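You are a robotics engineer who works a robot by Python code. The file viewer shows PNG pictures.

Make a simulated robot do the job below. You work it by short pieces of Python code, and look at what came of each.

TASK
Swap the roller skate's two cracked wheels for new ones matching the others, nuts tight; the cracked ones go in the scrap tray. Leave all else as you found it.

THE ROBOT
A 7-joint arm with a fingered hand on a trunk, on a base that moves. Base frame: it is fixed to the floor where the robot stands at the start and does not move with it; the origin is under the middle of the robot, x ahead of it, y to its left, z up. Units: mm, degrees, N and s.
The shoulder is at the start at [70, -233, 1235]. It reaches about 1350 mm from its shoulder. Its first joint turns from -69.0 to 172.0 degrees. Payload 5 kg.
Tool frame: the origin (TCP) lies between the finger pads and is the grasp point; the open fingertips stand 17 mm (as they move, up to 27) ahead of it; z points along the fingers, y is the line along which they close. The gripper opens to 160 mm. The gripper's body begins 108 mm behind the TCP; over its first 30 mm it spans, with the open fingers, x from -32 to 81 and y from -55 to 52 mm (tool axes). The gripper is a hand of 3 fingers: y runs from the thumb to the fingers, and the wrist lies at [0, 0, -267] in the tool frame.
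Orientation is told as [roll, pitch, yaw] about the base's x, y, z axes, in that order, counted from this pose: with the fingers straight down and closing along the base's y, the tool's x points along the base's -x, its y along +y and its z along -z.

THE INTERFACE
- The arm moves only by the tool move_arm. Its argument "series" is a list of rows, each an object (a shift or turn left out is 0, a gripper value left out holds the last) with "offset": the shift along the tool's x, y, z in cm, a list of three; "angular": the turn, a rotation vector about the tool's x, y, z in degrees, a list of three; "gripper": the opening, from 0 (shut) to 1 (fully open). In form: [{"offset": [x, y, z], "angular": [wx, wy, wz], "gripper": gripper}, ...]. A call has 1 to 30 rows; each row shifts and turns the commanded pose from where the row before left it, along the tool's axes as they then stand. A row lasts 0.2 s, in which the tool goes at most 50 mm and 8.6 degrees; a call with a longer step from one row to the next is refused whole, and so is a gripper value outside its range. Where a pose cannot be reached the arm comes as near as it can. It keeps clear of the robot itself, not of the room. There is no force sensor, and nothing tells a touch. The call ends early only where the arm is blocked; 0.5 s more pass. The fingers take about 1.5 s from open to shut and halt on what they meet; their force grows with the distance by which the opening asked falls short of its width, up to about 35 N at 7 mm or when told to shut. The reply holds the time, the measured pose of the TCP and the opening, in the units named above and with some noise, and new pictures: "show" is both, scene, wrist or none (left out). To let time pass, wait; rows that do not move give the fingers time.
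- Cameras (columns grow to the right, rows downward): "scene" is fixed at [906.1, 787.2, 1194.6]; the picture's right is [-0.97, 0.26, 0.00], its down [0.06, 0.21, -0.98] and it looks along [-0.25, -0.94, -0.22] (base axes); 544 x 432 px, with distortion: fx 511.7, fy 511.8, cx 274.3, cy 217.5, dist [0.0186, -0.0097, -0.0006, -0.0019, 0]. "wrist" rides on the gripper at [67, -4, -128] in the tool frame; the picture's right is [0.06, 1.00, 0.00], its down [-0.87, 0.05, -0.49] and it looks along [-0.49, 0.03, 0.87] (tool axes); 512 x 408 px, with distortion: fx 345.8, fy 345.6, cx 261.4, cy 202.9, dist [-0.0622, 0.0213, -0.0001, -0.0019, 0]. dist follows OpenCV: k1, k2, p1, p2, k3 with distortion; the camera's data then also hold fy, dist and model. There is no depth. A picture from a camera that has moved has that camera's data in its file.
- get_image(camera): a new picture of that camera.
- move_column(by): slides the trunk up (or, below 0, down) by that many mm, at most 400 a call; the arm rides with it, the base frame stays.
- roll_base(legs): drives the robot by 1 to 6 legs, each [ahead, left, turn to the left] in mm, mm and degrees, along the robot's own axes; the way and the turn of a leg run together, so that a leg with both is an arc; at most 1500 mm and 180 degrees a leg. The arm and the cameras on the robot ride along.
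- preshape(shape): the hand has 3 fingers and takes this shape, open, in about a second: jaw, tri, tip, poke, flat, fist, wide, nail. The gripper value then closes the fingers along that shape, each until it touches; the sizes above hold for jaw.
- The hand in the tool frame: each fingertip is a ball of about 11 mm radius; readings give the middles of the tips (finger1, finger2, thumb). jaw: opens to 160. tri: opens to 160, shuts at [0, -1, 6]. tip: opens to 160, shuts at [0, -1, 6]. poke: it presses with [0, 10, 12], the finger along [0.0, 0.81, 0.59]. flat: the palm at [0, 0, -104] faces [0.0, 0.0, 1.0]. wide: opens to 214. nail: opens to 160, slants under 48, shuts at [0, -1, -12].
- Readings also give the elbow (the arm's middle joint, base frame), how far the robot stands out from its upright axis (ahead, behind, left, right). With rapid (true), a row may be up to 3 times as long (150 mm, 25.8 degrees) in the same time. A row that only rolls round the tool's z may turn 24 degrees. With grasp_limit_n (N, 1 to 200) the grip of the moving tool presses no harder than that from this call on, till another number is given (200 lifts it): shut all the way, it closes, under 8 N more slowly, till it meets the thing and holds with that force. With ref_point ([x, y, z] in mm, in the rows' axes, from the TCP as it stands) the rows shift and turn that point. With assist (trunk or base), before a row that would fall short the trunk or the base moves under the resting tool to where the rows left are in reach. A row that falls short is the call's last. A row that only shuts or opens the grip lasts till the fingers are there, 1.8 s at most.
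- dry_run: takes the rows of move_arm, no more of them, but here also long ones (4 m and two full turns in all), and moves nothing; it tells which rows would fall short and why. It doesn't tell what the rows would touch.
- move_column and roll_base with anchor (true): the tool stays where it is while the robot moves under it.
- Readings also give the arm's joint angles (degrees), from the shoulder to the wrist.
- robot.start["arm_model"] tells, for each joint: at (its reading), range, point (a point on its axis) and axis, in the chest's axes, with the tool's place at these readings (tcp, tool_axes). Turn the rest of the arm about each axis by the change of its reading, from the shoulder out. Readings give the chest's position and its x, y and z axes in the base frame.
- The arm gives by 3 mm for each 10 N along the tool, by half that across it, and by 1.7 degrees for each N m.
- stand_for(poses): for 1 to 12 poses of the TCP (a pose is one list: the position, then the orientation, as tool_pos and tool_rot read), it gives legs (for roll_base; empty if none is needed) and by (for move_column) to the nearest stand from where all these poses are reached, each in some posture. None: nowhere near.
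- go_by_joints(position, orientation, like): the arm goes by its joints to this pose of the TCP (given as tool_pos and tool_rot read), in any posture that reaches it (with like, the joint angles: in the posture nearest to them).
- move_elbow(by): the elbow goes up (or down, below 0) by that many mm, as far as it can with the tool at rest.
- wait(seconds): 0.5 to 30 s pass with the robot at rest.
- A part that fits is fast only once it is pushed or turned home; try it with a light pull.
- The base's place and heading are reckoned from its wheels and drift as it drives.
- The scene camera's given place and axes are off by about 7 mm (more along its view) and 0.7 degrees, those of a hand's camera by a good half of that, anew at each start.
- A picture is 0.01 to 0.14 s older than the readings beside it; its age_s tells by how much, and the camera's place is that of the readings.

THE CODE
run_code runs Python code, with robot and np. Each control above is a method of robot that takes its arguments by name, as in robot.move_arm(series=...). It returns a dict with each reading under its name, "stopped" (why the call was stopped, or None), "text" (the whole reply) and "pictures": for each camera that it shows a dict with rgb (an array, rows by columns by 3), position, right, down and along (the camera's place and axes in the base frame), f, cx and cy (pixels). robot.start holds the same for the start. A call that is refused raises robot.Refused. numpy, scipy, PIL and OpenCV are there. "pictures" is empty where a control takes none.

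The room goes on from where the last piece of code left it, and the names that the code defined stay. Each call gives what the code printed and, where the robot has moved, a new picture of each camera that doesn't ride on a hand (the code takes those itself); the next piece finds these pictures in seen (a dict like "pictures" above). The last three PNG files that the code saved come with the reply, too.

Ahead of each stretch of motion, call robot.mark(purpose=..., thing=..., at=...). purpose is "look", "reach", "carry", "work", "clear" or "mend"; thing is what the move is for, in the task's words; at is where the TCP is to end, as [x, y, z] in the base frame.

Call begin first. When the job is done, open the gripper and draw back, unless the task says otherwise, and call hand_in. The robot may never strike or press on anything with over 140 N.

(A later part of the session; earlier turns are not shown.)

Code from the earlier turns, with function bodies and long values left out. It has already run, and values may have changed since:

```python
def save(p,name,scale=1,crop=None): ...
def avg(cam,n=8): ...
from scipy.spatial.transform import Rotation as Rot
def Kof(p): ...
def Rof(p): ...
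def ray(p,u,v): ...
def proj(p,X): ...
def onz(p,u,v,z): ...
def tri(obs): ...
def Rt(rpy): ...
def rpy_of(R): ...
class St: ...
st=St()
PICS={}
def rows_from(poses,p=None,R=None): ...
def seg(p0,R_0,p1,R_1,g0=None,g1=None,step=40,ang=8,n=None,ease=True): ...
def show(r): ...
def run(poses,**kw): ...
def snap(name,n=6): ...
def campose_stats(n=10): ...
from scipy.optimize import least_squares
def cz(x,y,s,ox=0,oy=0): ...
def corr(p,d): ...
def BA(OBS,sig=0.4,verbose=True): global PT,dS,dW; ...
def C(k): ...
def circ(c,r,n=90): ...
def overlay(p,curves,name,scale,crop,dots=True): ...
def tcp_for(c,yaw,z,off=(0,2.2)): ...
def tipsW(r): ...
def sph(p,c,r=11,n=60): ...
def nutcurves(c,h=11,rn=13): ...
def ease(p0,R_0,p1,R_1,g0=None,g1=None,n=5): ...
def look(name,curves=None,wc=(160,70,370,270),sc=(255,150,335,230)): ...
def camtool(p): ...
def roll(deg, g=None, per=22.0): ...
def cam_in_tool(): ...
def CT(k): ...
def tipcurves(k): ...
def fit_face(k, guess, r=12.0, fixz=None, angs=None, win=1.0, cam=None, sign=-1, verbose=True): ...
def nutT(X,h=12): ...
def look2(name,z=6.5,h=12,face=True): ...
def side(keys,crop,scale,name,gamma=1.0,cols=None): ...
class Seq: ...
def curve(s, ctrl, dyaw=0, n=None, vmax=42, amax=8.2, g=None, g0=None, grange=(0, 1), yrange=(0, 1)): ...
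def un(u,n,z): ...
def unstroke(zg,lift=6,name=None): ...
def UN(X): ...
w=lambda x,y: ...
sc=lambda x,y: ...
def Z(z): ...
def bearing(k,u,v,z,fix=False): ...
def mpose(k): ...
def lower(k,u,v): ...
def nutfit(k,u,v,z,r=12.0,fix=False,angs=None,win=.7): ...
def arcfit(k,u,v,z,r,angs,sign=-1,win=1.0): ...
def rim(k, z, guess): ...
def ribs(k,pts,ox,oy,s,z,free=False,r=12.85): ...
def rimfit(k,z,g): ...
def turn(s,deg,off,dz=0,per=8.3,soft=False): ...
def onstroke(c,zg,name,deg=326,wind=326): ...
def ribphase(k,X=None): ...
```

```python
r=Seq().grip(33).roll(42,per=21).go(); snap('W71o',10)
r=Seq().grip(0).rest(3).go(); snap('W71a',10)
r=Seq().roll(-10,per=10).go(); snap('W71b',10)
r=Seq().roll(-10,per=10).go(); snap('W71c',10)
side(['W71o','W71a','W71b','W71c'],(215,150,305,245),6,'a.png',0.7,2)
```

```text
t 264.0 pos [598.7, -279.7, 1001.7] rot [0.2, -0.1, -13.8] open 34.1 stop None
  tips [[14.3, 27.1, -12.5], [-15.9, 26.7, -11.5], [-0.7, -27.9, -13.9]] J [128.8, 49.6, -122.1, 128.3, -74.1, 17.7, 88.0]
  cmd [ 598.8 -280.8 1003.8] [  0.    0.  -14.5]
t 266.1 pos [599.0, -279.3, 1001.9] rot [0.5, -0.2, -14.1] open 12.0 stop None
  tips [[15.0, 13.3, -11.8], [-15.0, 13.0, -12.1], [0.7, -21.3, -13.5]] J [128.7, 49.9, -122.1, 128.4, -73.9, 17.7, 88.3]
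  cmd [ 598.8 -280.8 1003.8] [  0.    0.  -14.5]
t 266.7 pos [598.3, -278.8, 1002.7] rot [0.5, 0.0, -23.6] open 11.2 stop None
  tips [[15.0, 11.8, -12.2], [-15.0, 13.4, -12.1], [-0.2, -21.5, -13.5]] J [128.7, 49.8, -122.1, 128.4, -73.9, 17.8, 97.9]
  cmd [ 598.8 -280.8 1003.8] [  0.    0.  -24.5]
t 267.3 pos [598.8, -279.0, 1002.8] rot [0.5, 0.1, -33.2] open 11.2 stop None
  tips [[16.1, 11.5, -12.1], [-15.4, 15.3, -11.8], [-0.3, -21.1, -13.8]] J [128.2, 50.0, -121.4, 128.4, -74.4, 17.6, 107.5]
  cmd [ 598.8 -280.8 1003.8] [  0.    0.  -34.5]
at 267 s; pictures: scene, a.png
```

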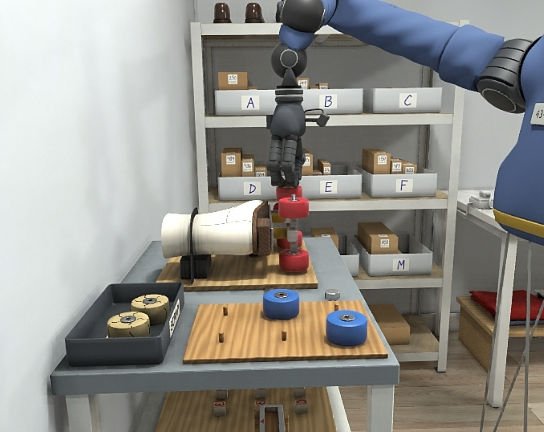

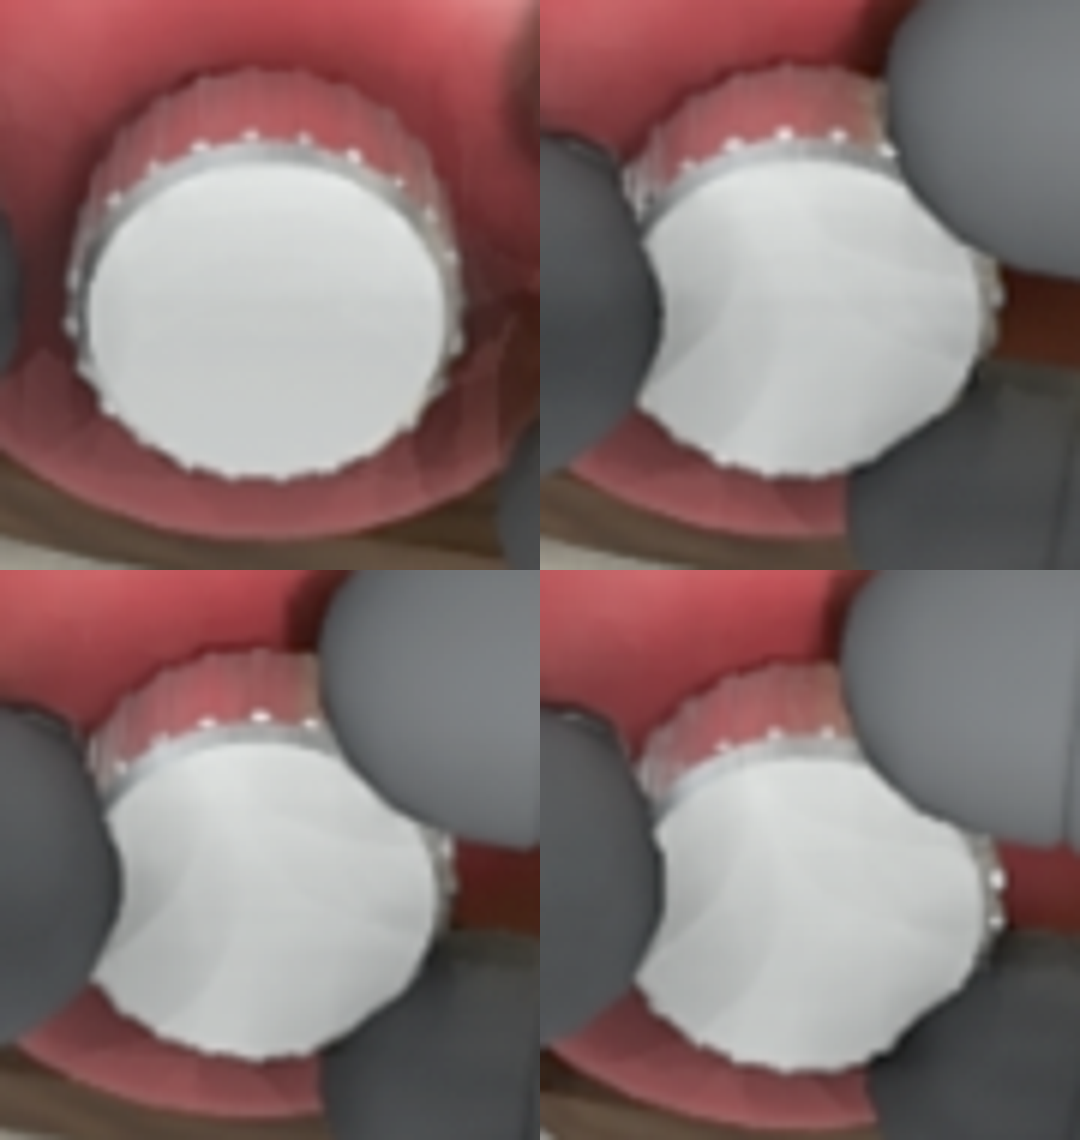

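```python
r=Seq().roll(-10,per=10).go(); snap('W71d',10)
r=Seq().roll(-10,per=10).go(); snap('W71e',10)
side(['W71b','W71c','W71d','W71e'],(215,150,305,245),6,'a.png',0.7,2)
```

```text
t 267.9 pos [598.6, -278.5, 1002.6] rot [0.1, -0.2, -43.5] open 9.3 stop None
  tips [[15.4, 8.7, -11.7], [-15.4, 15.3, -11.8], [-0.3, -21.1, -13.8]] J [128.2, 49.6, -121.5, 128.5, -74.5, 17.5, 118.0]
  cmd [ 598.8 -280.8 1003.8] [  0.    0.  -44.5]
t 268.5 pos [596.7, -277.7, 1002.3] rot [0.2, 0.3, -53.1] open 7.2 stop None
  tips [[15.0, 8.1, -13.6], [-15.4, 15.9, -10.7], [-0.7, -19.8, -14.0]] J [127.6, 50.0, -120.7, 128.3, -75.0, 17.7, 127.4]
  cmd [ 598.8 -280.8 1003.8] [  0.    0.  -54.5]
at 268 s; pictures: scene, a.png
```

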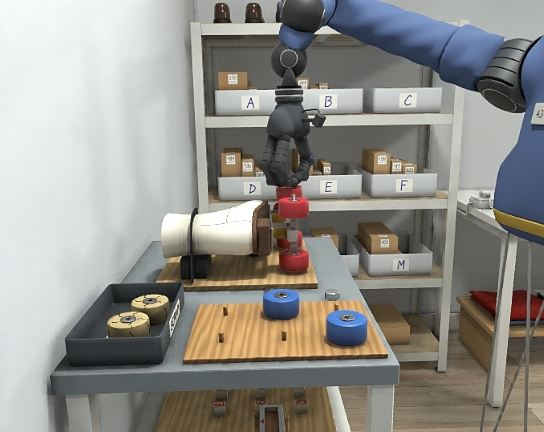

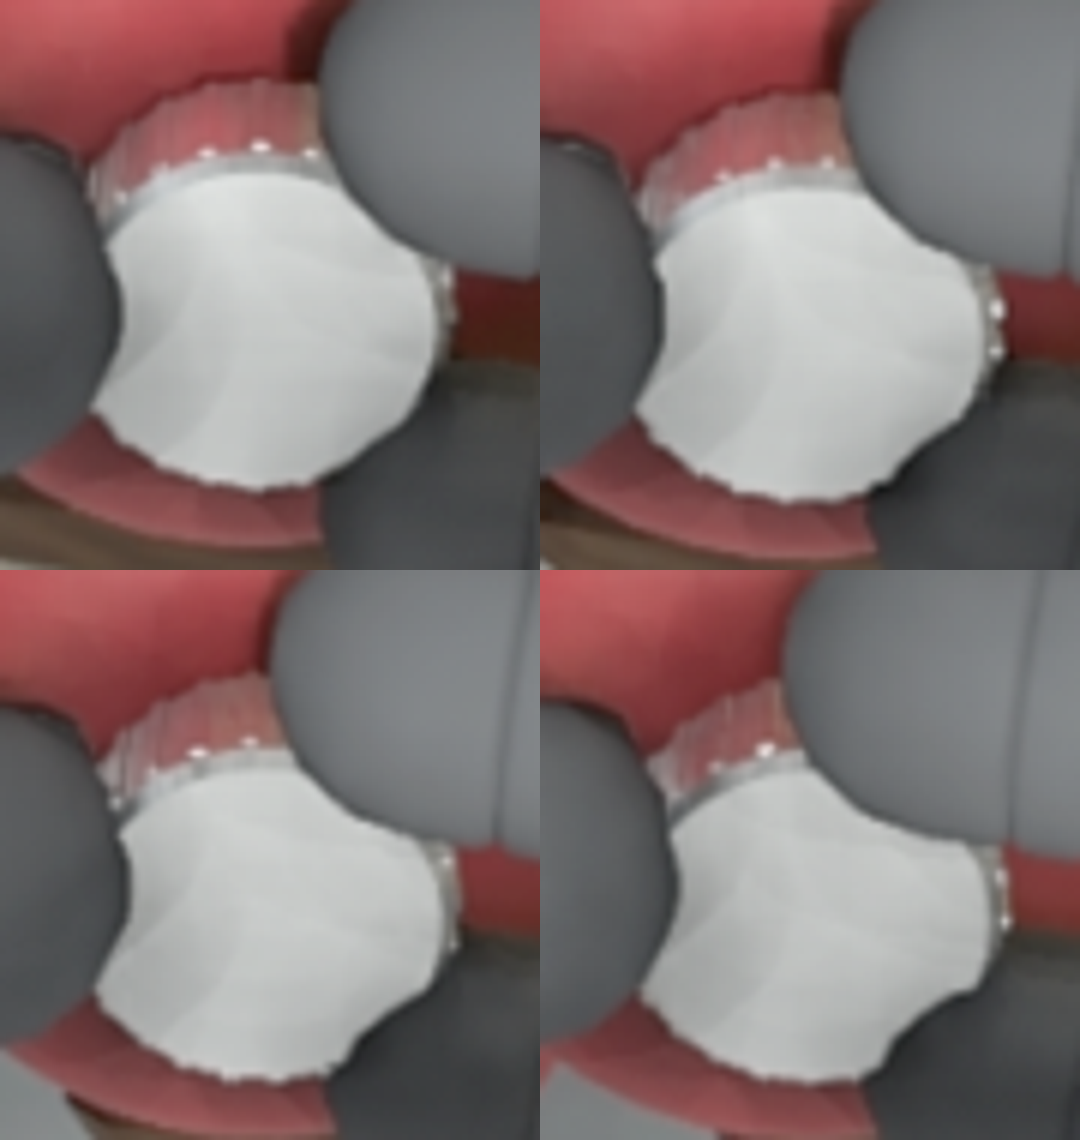

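```python
robot.mark(purpose="clear",thing="far nut",at=[598.8,-280.8,1030])
s=Seq().grip(33)
s.curve([[598.8,-280.8,1050],[598.8,-275,1078],[599,-180,1082],[599,-60,1078],[599.1,-1.6,1050],[599.1,-1.6,960],[599.1,-1.6,874]],dyaw=304.5,n=26,yrange=(0.1,0.76))
p=st.p.copy();R=st.R.copy()
for row in s.rows:
    o=np.array(row.get('offset',[0,0,0]))*10; a=np.array(row.get('angular',[0,0,0]))
    p=p+R@o; R=R@Rot.from_rotvec(a,degrees=True).as_matrix()
    print(p.round(0),np.round(rpy_of(R)[2]),round(np.linalg.norm(o)),round(np.linalg.norm(a),1))
d=robot.dry_run(series=s.rows); print(d['text'][:600])
```

```text
[ 599. -281. 1004.] -54.0 0 0.0
[ 599. -281. 1006.] -54.0 2 0.0
[ 599. -281. 1012.] -54.0 6 0.0
[ 599. -281. 1022.] -54.0 10 0.4
[ 599. -280. 1035.] -49.0 14 5.0
[ 599. -277. 1053.] -39.0 18 10.5
[ 599. -264. 1070.] -23.0 21 16.0
[ 599. -240. 1077.] -1.0 25 21.5
[ 599. -214. 1080.] 23.0 26 23.7
[ 599. -189. 1081.] 46.0 26 23.7
[ 599. -163. 1081.] 70.0 26 23.7
[ 599. -137. 1080.] 93.0 26 23.7
[ 599. -111. 1079.] 117.0 26 23.7
[ 599.  -86. 1076.] 141.0 26 23.7
[ 599.  -60. 1072.] 164.0 26 23.7
[ 599.  -36. 1063.] -172.0 26 23.7
[ 599.  -18. 1046.] -149.0 26 22.9
[ 599.   -8. 1022.] -131.0 26 18.0
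[599.  -4. 996.] -119.0 26 12.5
[599.  -3. 971.] -112.0 26 6.9
[599.  -2. 945.] -110.0 25 1.6
[599.  -2. 924.] -110.0 22 0.0
[599.  -2. 906.] -110.0 18 0.0
[599.  -2. 892.] -110.0 14 0.0
[599.  -2. 882.] -110.0 10 0.0
[599.  -2. 876.] -110.0 6 0.0
[599.  -2. 874.] -110.0 2 0.0
every row is in reach
fingertips at the last pose, as now bent (base frame): [[609.0, 11.0, 887.0], [606.0, -20.0, 885.0], [578.0, 6.0, 888.0]]
at 268 s; pictures: scene
```

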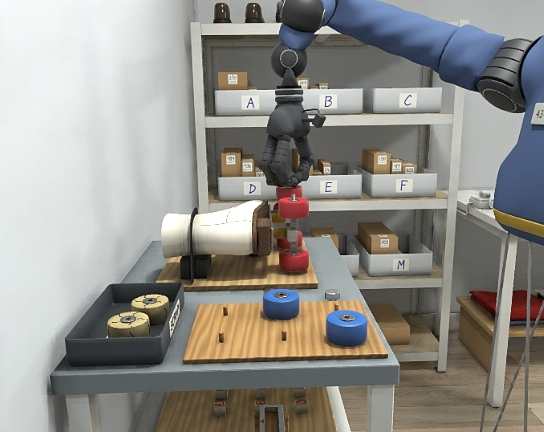

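```python
Seq().grip(33).go()
robot.mark(purpose="reach",thing="near nut on the bench",at=[599.1,-1.6,849])
s=Seq().curve([[598.8,-280.8,1050],[598.8,-275,1078],[599,-180,1082],[599,-60,1078],[599.1,-1.6,1050],[599.1,-1.6,960],[599.1,-1.6,874]],dyaw=304.5,n=26,yrange=(0.1,0.76))
r=s.go(rapid=True)
snap('W72',10); PICS['S72']=avg('scene',12)
save(PICS['W72'],'a.png',2)
side(['S0','S72'],(260,160,320,225),10,'b.png',0.8,2)
```

```text
t 270.2 pos [599.4, -280.7, 1003.2] rot [0.1, 0.2, -53.8] open 37.1 stop None
  tips [[14.0, 27.3, -11.8], [-15.7, 27.1, -12.0], [0.3, -32.3, -12.5]] J [127.6, 50.0, -120.7, 128.1, -75.2, 17.8, 127.8]
  cmd [ 598.8 -280.8 1003.8] [  0.    0.  -54.5]
t 275.8 pos [596.2, -0.8, 874.2] rot [0.0, 0.1, -109.4] open 33.2 stop None
  tips [[14.0, 27.3, -11.8], [-15.7, 27.1, -12.0], [-0.8, -28.3, -12.8]] J [122.1, 12.7, -129.9, 122.4, -47.8, 11.0, -148.0]
  cmd [599.1  -1.6 874. ] [   0.    0. -110.]
at 276 s; pictures: scene, a.png, b.png
```

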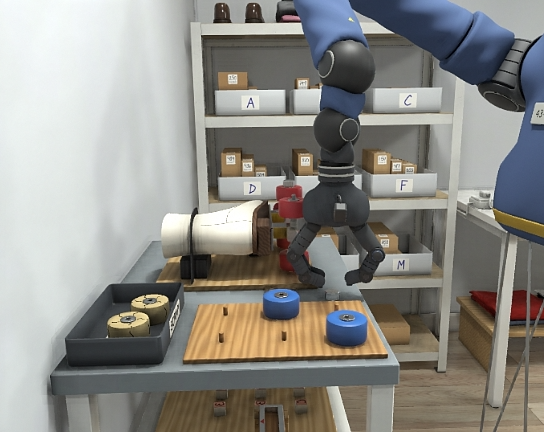

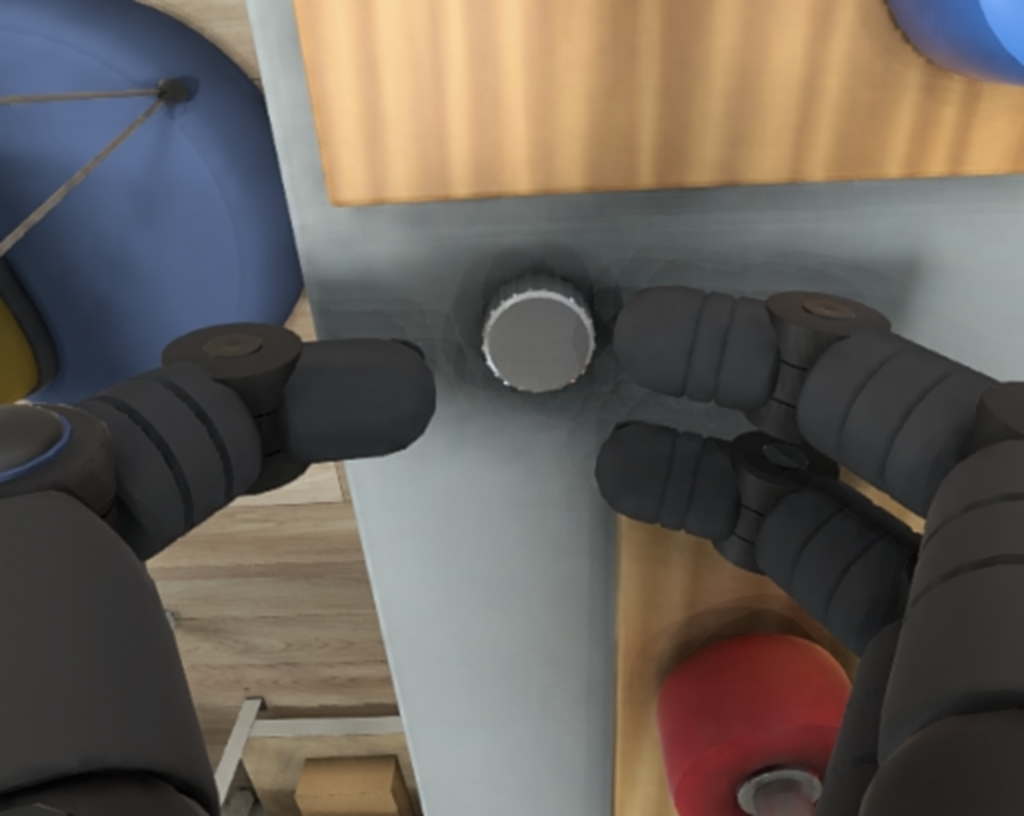

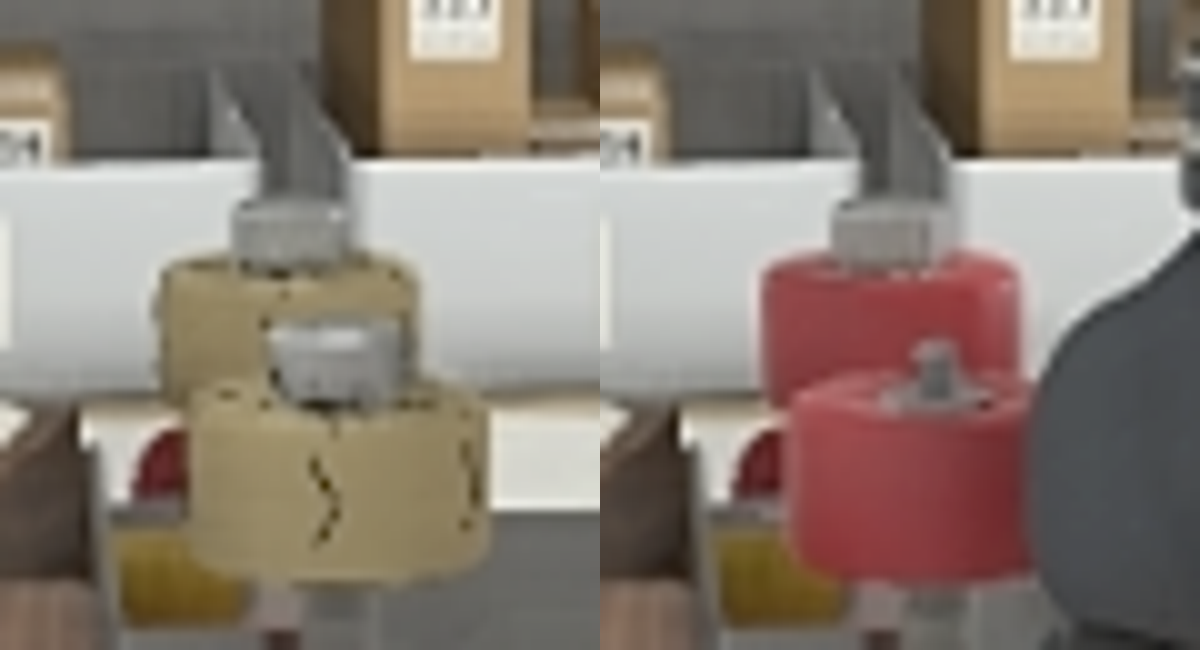

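```python
k='W72'
for zz in (12.5,13.5,14.5):
    print(zz,onz(CT(k),*cz(539,341,2),zz).round(2))
X=arcfit(k,*cz(539,341,2),13.5,12.0,np.radians(np.arange(0,360,6)) if False else None) if False else None
t=np.linspace(0,2*np.pi,60)
NT=onz(CT(k),*cz(539,341,2),13.5)
overlay(CT(k),[NT+np.c_[12*np.cos(t),12*np.sin(t),0*t],NT+np.c_[13*np.cos(t),13*np.sin(t),0*t+12]],'a.png',8,(225,125,315,215))
print(np.array(st.last['tool_pos'])+Rt(st.last['tool_rot'])@NT)
a=PICS['S0']['rgb'].astype(float).mean(2); b=PICS['S72']['rgb'].astype(float).mean(2)
print(a[175:190,287:292].mean(1).round(0)); print(b[175:190,287:292].mean(1).round(0))
```

```text
12.5 [ 2.1  3.9 12.5]
13.5 [ 1.7  4.  13.5]
14.5 [ 1.2  4.  14.5]
[600.5  -0.5 860.7]
[ 74.  74.  73.  71.  86. 116. 131. 118. 122. 124. 117.  83.  66. 127.
 111.]
[ 71.  71.  71.  68.  84. 117. 132. 113. 114. 113. 109.  85.  90.  84.
  74.]
at 276 s; pictures: a.png
```

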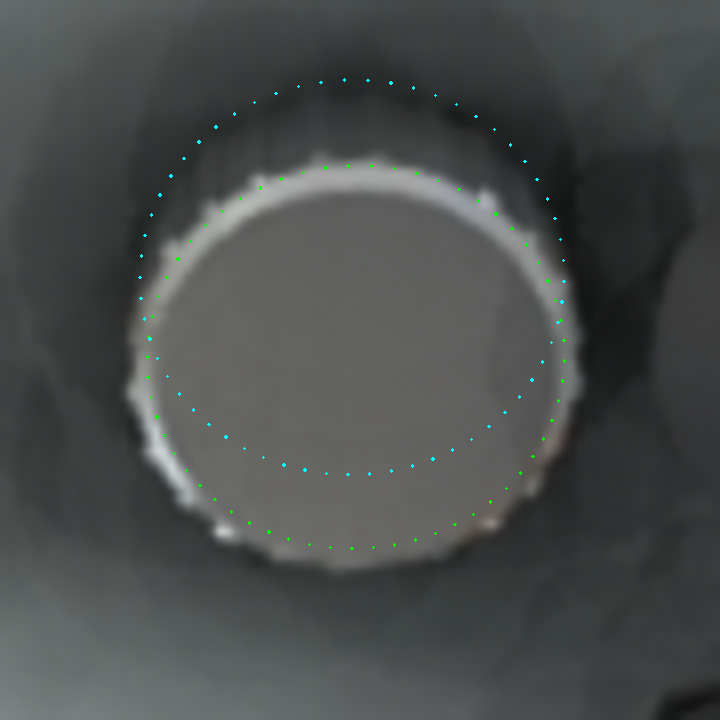

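```python
r=Seq().to([600.8,-0.8,852],n=3).go()
snap('W73',8)
print(r['tool_pos'])
NT=onz(CT('W73'),*cz(539,341,2),13.5)
save(PICS['W73'],'a.png',5,(185,115,335,265))
```

```text
t 276.7 pos [598.9, 0.3, 850.7] rot [-0.1, 0.0, -109.4] open 33.2 stop None
  tips [[14.0, 27.3, -11.8], [-15.7, 27.1, -12.0], [-0.8, -28.3, -12.8]] J [120.0, 12.0, -130.6, 121.5, -47.5, 9.2, -148.3]
  cmd [600.8  -0.8 852. ] [   0.    0. -110.]
[598.9, 0.3, 850.7]
at 277 s; pictures: scene, a.png
```

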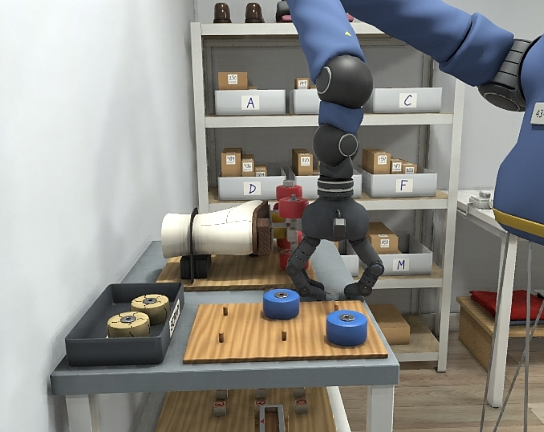

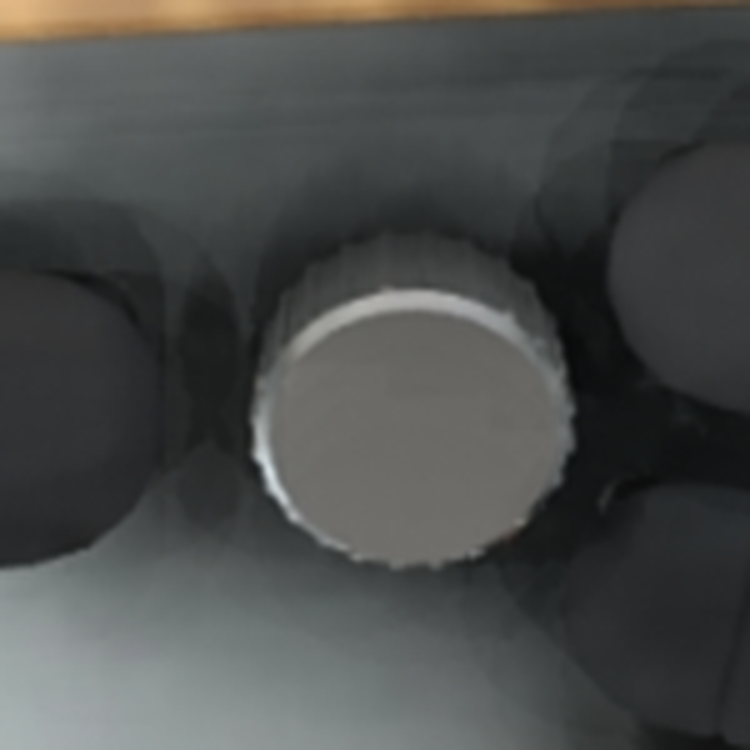

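```python
NT=onz(CT('W73'),*cz(414,428,5,185,115),-10); print(NT)
p=st.p+st.R@np.array([NT[0],NT[1]*0.9,0]); p[2]=850.0
r=Seq().to(p,n=1,g=28).grip(0).rest(4).go()
snap('W74',8)
robot.mark(purpose="carry",thing="near nut to the near axle",at=[633.6,-128.2,1007])
r=Seq().dz(6).dz(10).go()
snap('W75',8); PICS['S75']=avg('scene',8)
side(['W74','W75'],(185,115,335,265),4,'a.png',0.7,2)
save(PICS['S75'],'b.png',8,(295,255,375,315))
```

```text
[ -1.2   3.  -10. ]
t 278.6 pos [600.5, -1.2, 850.9] rot [0.0, 0.1, -109.4] open 11.8 stop None
  tips [[14.7, 17.3, -11.9], [-15.0, 16.0, -12.2], [-0.3, -17.7, -13.4]] J [119.9, 12.1, -130.8, 121.4, -47.4, 9.0, -148.5]
  cmd [602.9  -2.9 850. ] [   0.    0. -110.]
t 279.4 pos [601.0, -1.0, 867.6] rot [0.1, 0.1, -109.4] open 11.7 stop None
  tips [[14.7, 17.3, -11.9], [-15.0, 16.0, -12.2], [-0.3, -17.7, -13.4]] J [121.2, 12.7, -130.0, 121.9, -48.0, 10.3, -148.5]
  cmd [602.9  -2.9 866. ] [   0.    0. -110.]
at 279 s; pictures: scene, a.png, b.png
```

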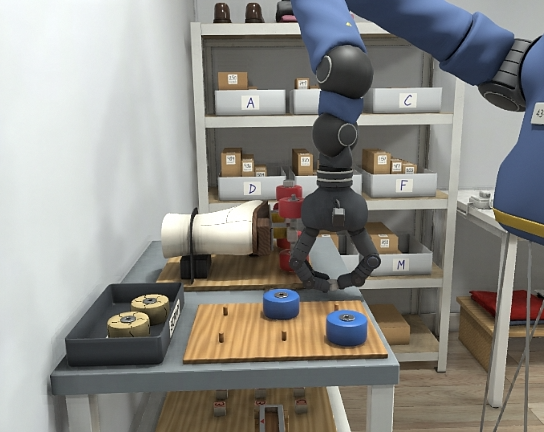

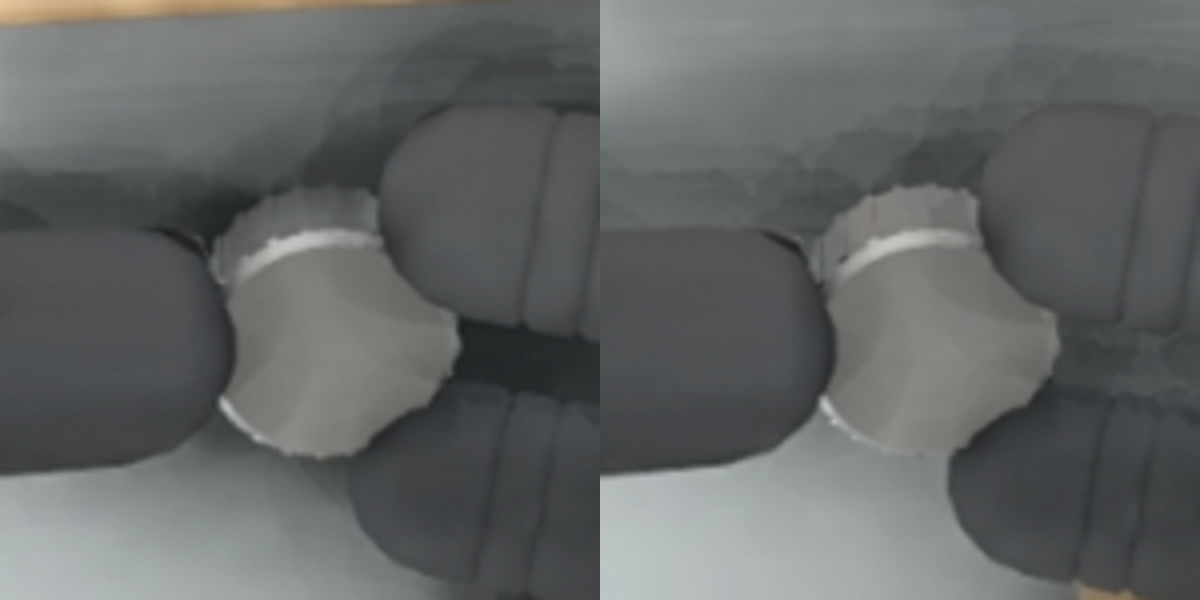

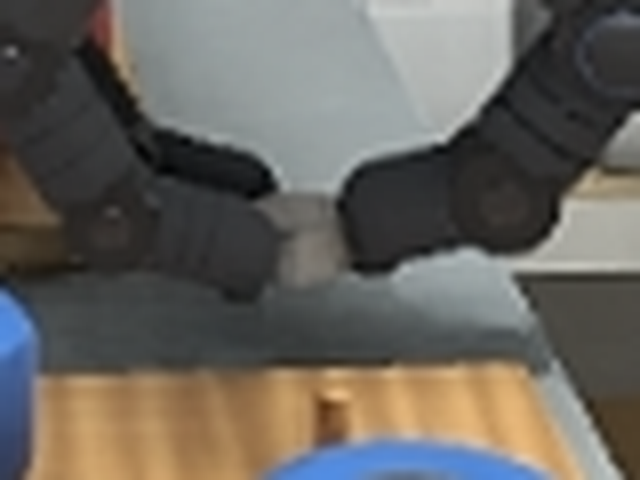

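```python
snap('W75',16)
side(['W75','W61','W62','W63'],(225,150,310,240),7,'a.png',0.7,2)
for k in ['W57','W58','W59','W60','W61','W62','W63','W64','W65','W66']:
    print(k,PICS[k]['tool_pos'],PICS[k]['tool_rot'],PICS[k]['cmd'][0],PICS[k]['tips'])
```

```text
W57 [ 599.1 -281.1 1031.3] [ -0.1  -0.1 -13.8] [ 598.5 -282.1 1032. ] [[15.7, 34.1, 5.6], [-14.6, 33.9, 6.0], [-0.2, -34.7, 3.7]]
W58 [ 598.9 -281.7  998.3] [  0.1  -0.2 -13.8] [ 598.5 -282.1  994.8] [[15.7, 34.1, 5.6], [-14.6, 33.9, 6.0], [-0.2, -34.7, 3.7]]
W59 [ 598.9 -281.7  998.3] [  0.1  -0.2 -13.8] [ 598.5 -282.1  994.8] [[15.7, 34.1, 5.6], [-14.6, 33.9, 6.0], [-0.2, -34.7, 3.7]]
W60 [ 540.8 -185.4  873.5] [  0.1  -0.1 -13.8] [ 539.8 -186.3  874. ] [[15.4, 26.8, -11.6], [-14.9, 27.5, -11.8], [-0.1, -27.9, -13.2]]
W61 [ 538.6 -184.5  849.8] [  0.2  -0.1 -13.7] [ 539.5 -186.3  849.2] [[15.2, 16.3, -12.2], [-14.6, 17.4, -12.5], [-0.6, -18.0, -13.9]]
W62 [ 596.8 -276.1 1022. ] [   0.     0.1 -123.8] [ 596.  -277.9 1023. ] [[15.1, 14.9, -11.7], [-15.3, 16.0, -12.3], [-0.6, -18.0, -13.9]]
W63 [ 596.1 -276.5 1011.4] [   0.1    0.  -123.9] [ 596.7 -277.7 1006.5] [[14.4, 15.2, -13.7], [-15.0, 16.2, -13.1], [-0.7, -18.7, -14.7]]
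W64 [ 601.2 -278.6 1006.3] [ -0.1   0.  126. ] [ 601.7 -280.2 1006.5] [[15.2, 14.7, -14.3], [-14.5, 14.1, -13.2], [0.3, -18.0, -14.1]]
W65 [ 595.9 -279.2 1002.8] [  0.    0.3 -90.3] [ 595.3 -279.1 1003.2] [[15.2, 14.7, -14.3], [-14.9, 14.0, -14.5], [0.3, -18.0, -14.1]]
W66 [ 595.5 -280.4 1004.4] [  0.1   0.3 -90.1] [ 595.3 -279.1 1008.7] [[15.1, 14.5, -13.4], [-15.1, 14.0, -12.8], [0.3, -18.0, -14.1]]
at 279 s; pictures: a.png
```

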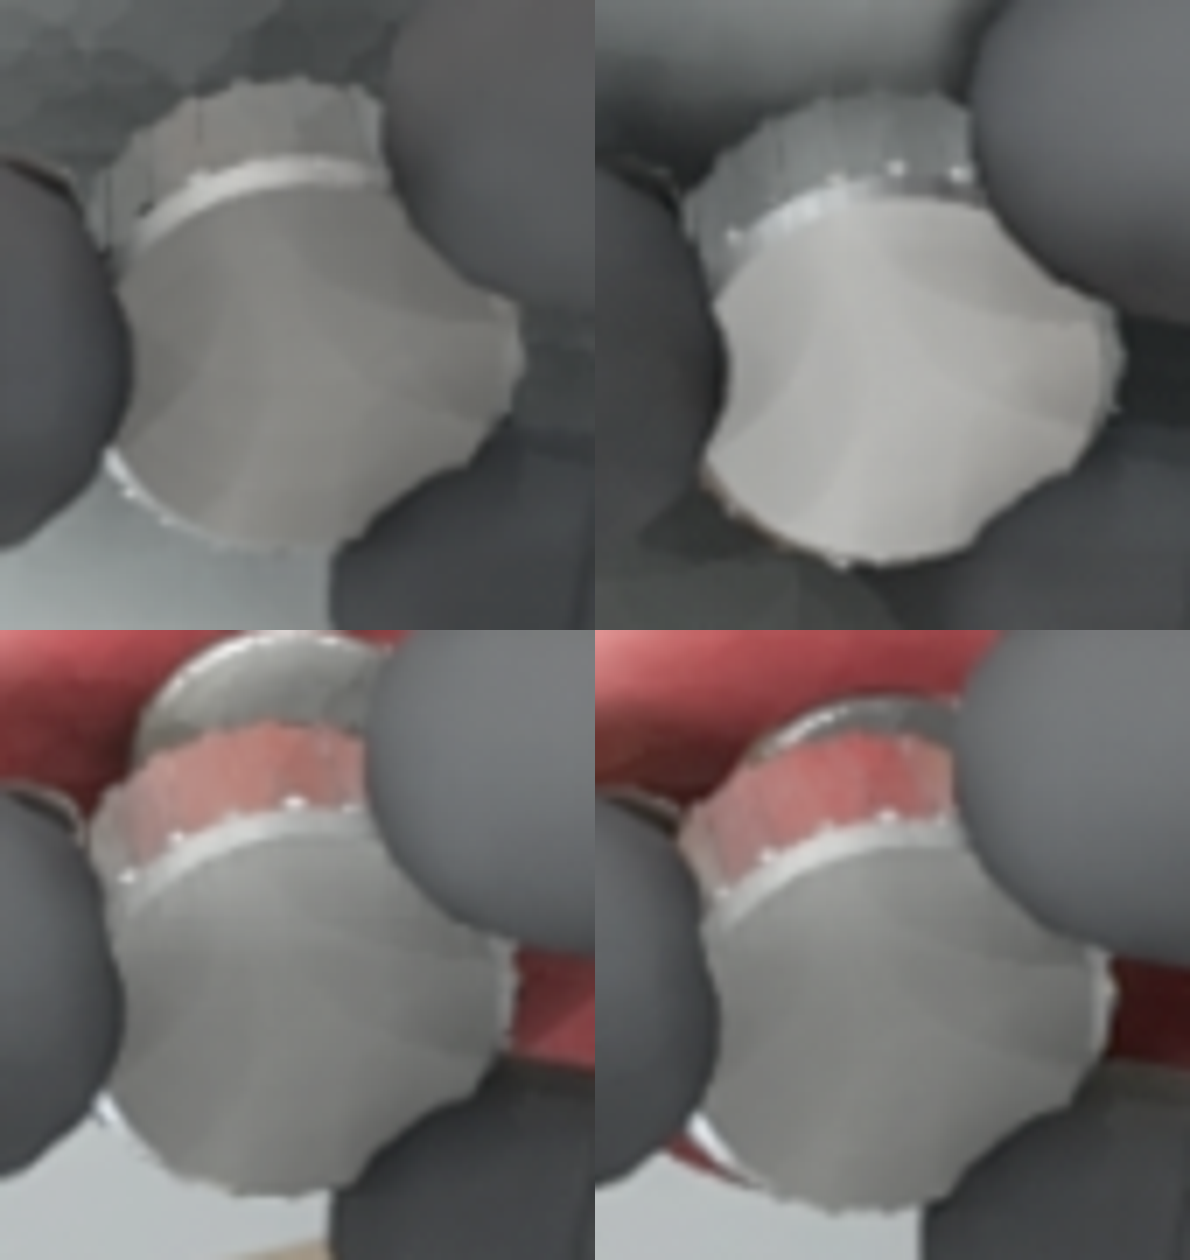

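```python
robot.mark(purpose="carry",thing="near nut to the near axle",at=[630.8,-127.1,1024])
s=Seq().curve([[603,-3,950],[604,-8,1030],[612,-50,1062],[628,-115,1062],[630.8,-127.1,1045],[630.8,-127.1,1024]],dyaw=-2,vmax=36)
r=s.go()
snap('W76',12); PICS['S76']=avg('scene',10)
save(PICS['W76'],'a.png',7,(200,115,335,250))
save(PICS['S76'],'b.png',12,(260,160,335,230))
```

```text
t 282.3 pos [628.5, -125.9, 1022.5] rot [0.0, 0.2, -111.1] open 11.4 stop None
  tips [[14.5, 15.9, -11.1], [-15.0, 16.0, -12.2], [-0.3, -17.7, -13.4]] J [134.9, 28.2, -129.4, 123.5, -56.4, 24.2, -159.9]
  cmd [ 630.8 -127.1 1024. ] [   0.    0. -112.]
at 282 s; pictures: scene, a.png, b.png
```

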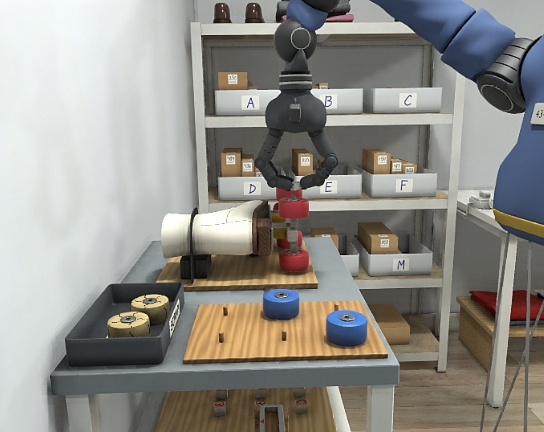

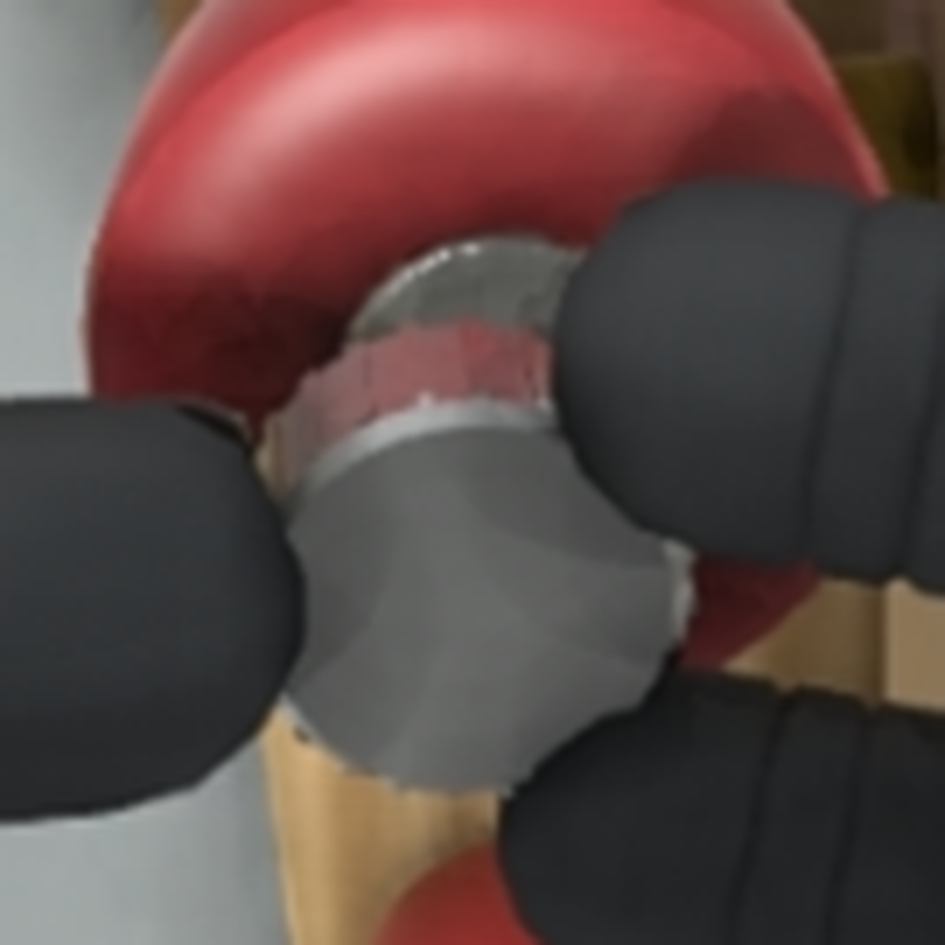

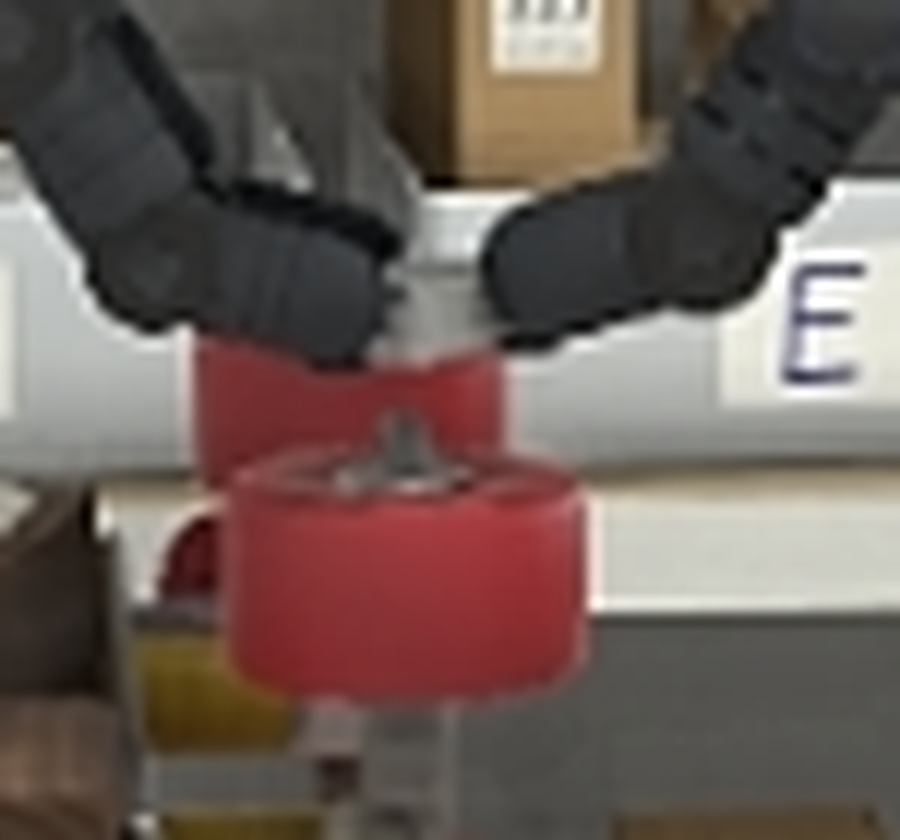

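```python
k='W76'; zb=1022.5-1003.9
B=arcfit(k,*cz(495,380,7,200,115),zb,11.1,np.arange(-75,30,4))
B2=arcfit('W62',*cz(495,380,7,200,115),1022-1003.9,11.1,np.arange(-75,30,4))
def fitpts(k,pts,ox,oy,s,z,r):
    c=CT(k); P=np.array([onz(c,*cz(a,b,s,ox,oy),z) for a,b in pts])
    f=least_squares(lambda x:np.linalg.norm(P[:,:2]-x,axis=1)-r,[0,2]); print(f.x.round(2),f.fun.round(2)); return np.r_[f.x,z]
N=ribs(k,[(425,400),(545,404),(692,590),(386,783),(508,788),(283,705)],200,115,7,-12.3)
N=ribs(k,[(425,400),(545,404),(692,590),(386,783),(508,788),(283,705)],200,115,7,-12.3,free=True)
N2=ribs('W62',[(128,877-630),(178,838-630),(295,802-630),(350,808-630),(517,1000-630),(100,1100-630),(280,1195-630)],225,150,7,-13.5)
N2=ribs('W62',[(128,877-630),(178,838-630),(295,802-630),(350,808-630),(517,1000-630),(100,1100-630),(280,1195-630)],225,150,7,-13.5,free=True)
t=np.linspace(0,2*np.pi,72); ci=lambda X,r:X+np.c_[r*np.cos(t),r*np.sin(t),0*t]
overlay(CT(k),[ci(B,11.1),ci(N+[0,0,1],12.85),ci(N+[0,0,11],12.85)],'a.png',7,(200,115,335,250))
print(np.array(st.last['tool_pos'])+Rt(st.last['tool_rot'])@B)
```

```text
W76 [-0.78, 5.21, 18.6] 26 0.17
W62 [-1.12, 3.05, 18.1] 27 0.15
W76 nut [-0.77, 2.56, -12.3] [0.08, 0.28, -0.02, 0.35, 0.06, -0.08]
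W76 nut [-0.16, 2.49, -13.37] [-0.05, 0.15, -0.12, 0.25, -0.04, -0.19]
W62 nut [-1.51, 2.79, -13.5] [-0.24, -0.19, 0.13, 0.09, -0.28, 0.03, -0.14]
W62 nut [-2.02, 2.81, -12.51] [-0.2, -0.15, 0.19, 0.15, -0.15, 0.12, 0.01]
[ 633.1 -128.4 1003.9]
at 282 s; pictures: a.png
```

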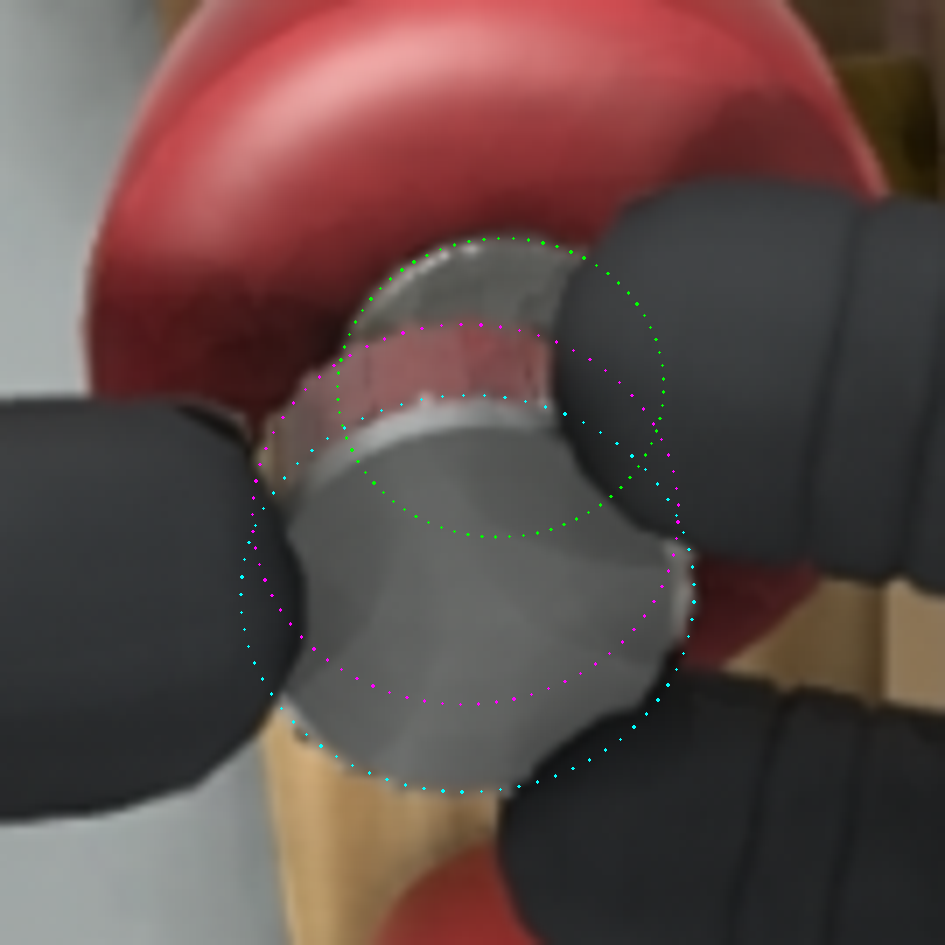

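```python
p=st.p+st.R@np.array([0.0,2.6,0]); p[2]=1015.5
r=Seq().to(p,n=2).go()
snap('W77',12); k='W77'
zb=r['tool_pos'][2]-1003.9
B=arcfit(k,*proj(CT(k),np.array([[-0.8,2.6,zb]]))[0],zb,11.1,np.arange(-55,30,4))
overlay(CT(k),[ci(B,11.1),ci(N+[0,0,1],12.85),ci(N+[0,0,11],12.85)],'a.png',7,(200,115,335,250))
PICS['S77']=avg('scene',10); save(PICS['S77'],'b.png',12,(260,160,335,230))
```

```text
t 283.0 pos [632.4, -127.3, 1015.2] rot [-0.2, 0.2, -111.1] open 11.4 stop None
  tips [[14.5, 15.9, -11.1], [-15.0, 16.0, -12.2], [-0.3, -17.7, -13.4]] J [134.2, 28.2, -129.7, 123.3, -56.3, 23.5, -160.3]
  cmd [ 633.2 -128.1 1015.5] [   0.    0. -112.]
W77 [-0.21, 1.52, 11.3] 22 0.17
at 283 s; pictures: scene, a.png, b.png
```

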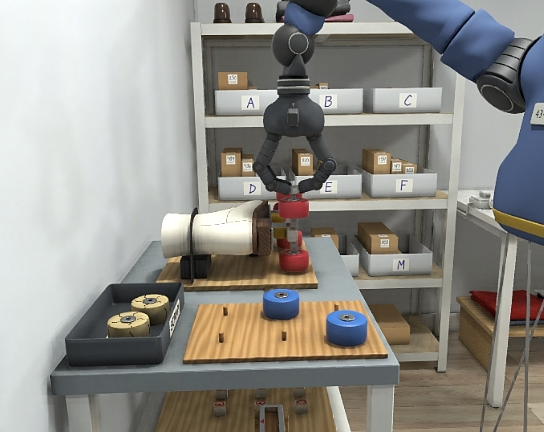

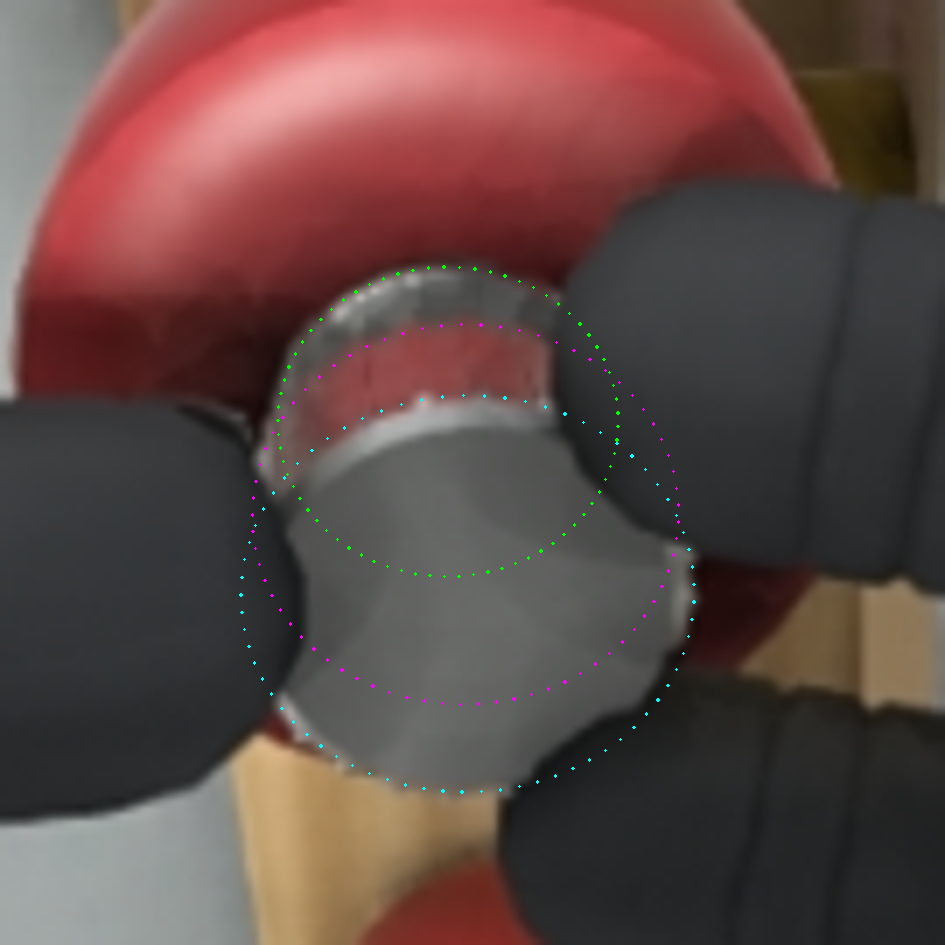

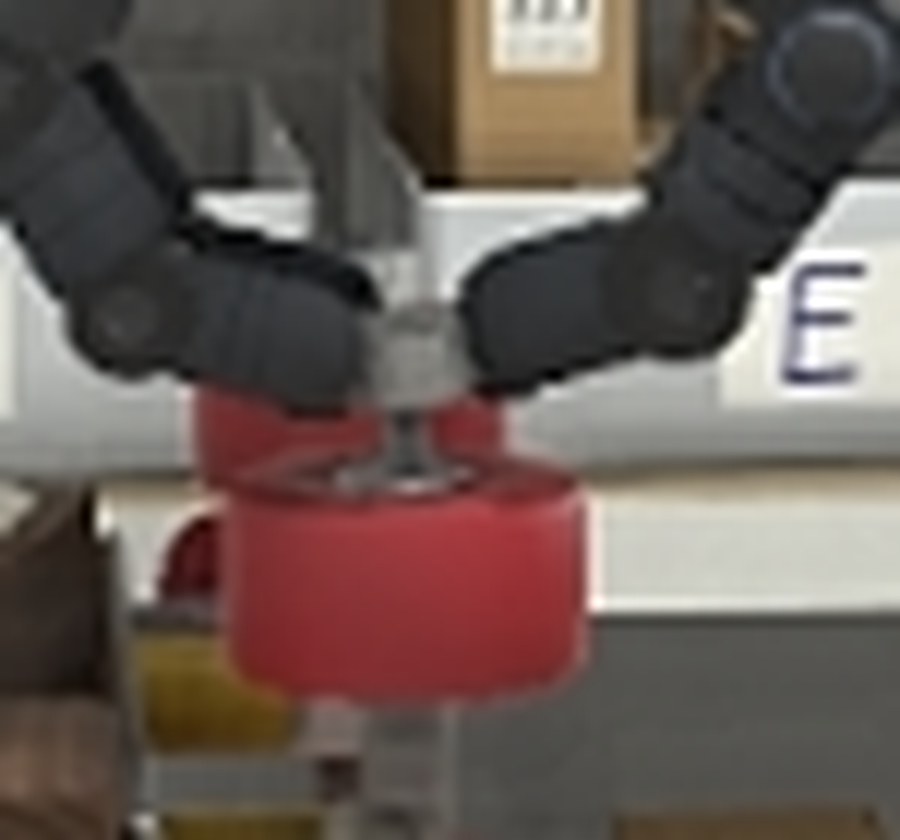

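```python
p=st.p+st.R@np.array([0.4,-0.9,0]); p[2]=1007.5
r=Seq().to(p,n=3).go(); snap('W78',8)
robot.mark(purpose="work",thing="screw the nut onto the near axle",at=[633.6,-128.2,1004])
off=np.array([-0.7,2.3])
r=Seq().turn(-110,off,per=14,soft=True).go(rapid=True); snap('W79',8)
PICS['S79']=avg('scene',8)
side(['W78','W79'],(200,115,335,250),4.5,'a.png',0.8,2)
save(PICS['S79'],'b.png',10,(260,160,335,230))
```

```text
t 283.8 pos [630.6, -127.7, 1008.1] rot [0.0, 0.2, -111.2] open 11.5 stop None
  tips [[15.1, 16.1, -12.1], [-14.9, 15.4, -11.9], [0.1, -19.8, -13.6]] J [133.7, 28.1, -129.8, 123.5, -56.1, 22.7, -160.0]
  cmd [ 632.5 -127.4 1007.5] [   0.    0. -112.]
t 286.1 pos [634.7, -126.8, 1008.2] rot [0.4, 0.2, 138.2] open 11.5 stop None
  tips [[15.1, 16.1, -12.1], [-14.9, 15.4, -11.9], [0.1, -19.8, -13.6]] J [127.9, 30.9, -122.0, 122.5, -64.4, 21.3, -51.0]
  cmd [ 636.5 -127.6 1007.5] [  0.   0. 138.]
at 286 s; pictures: scene, a.png, b.png
```

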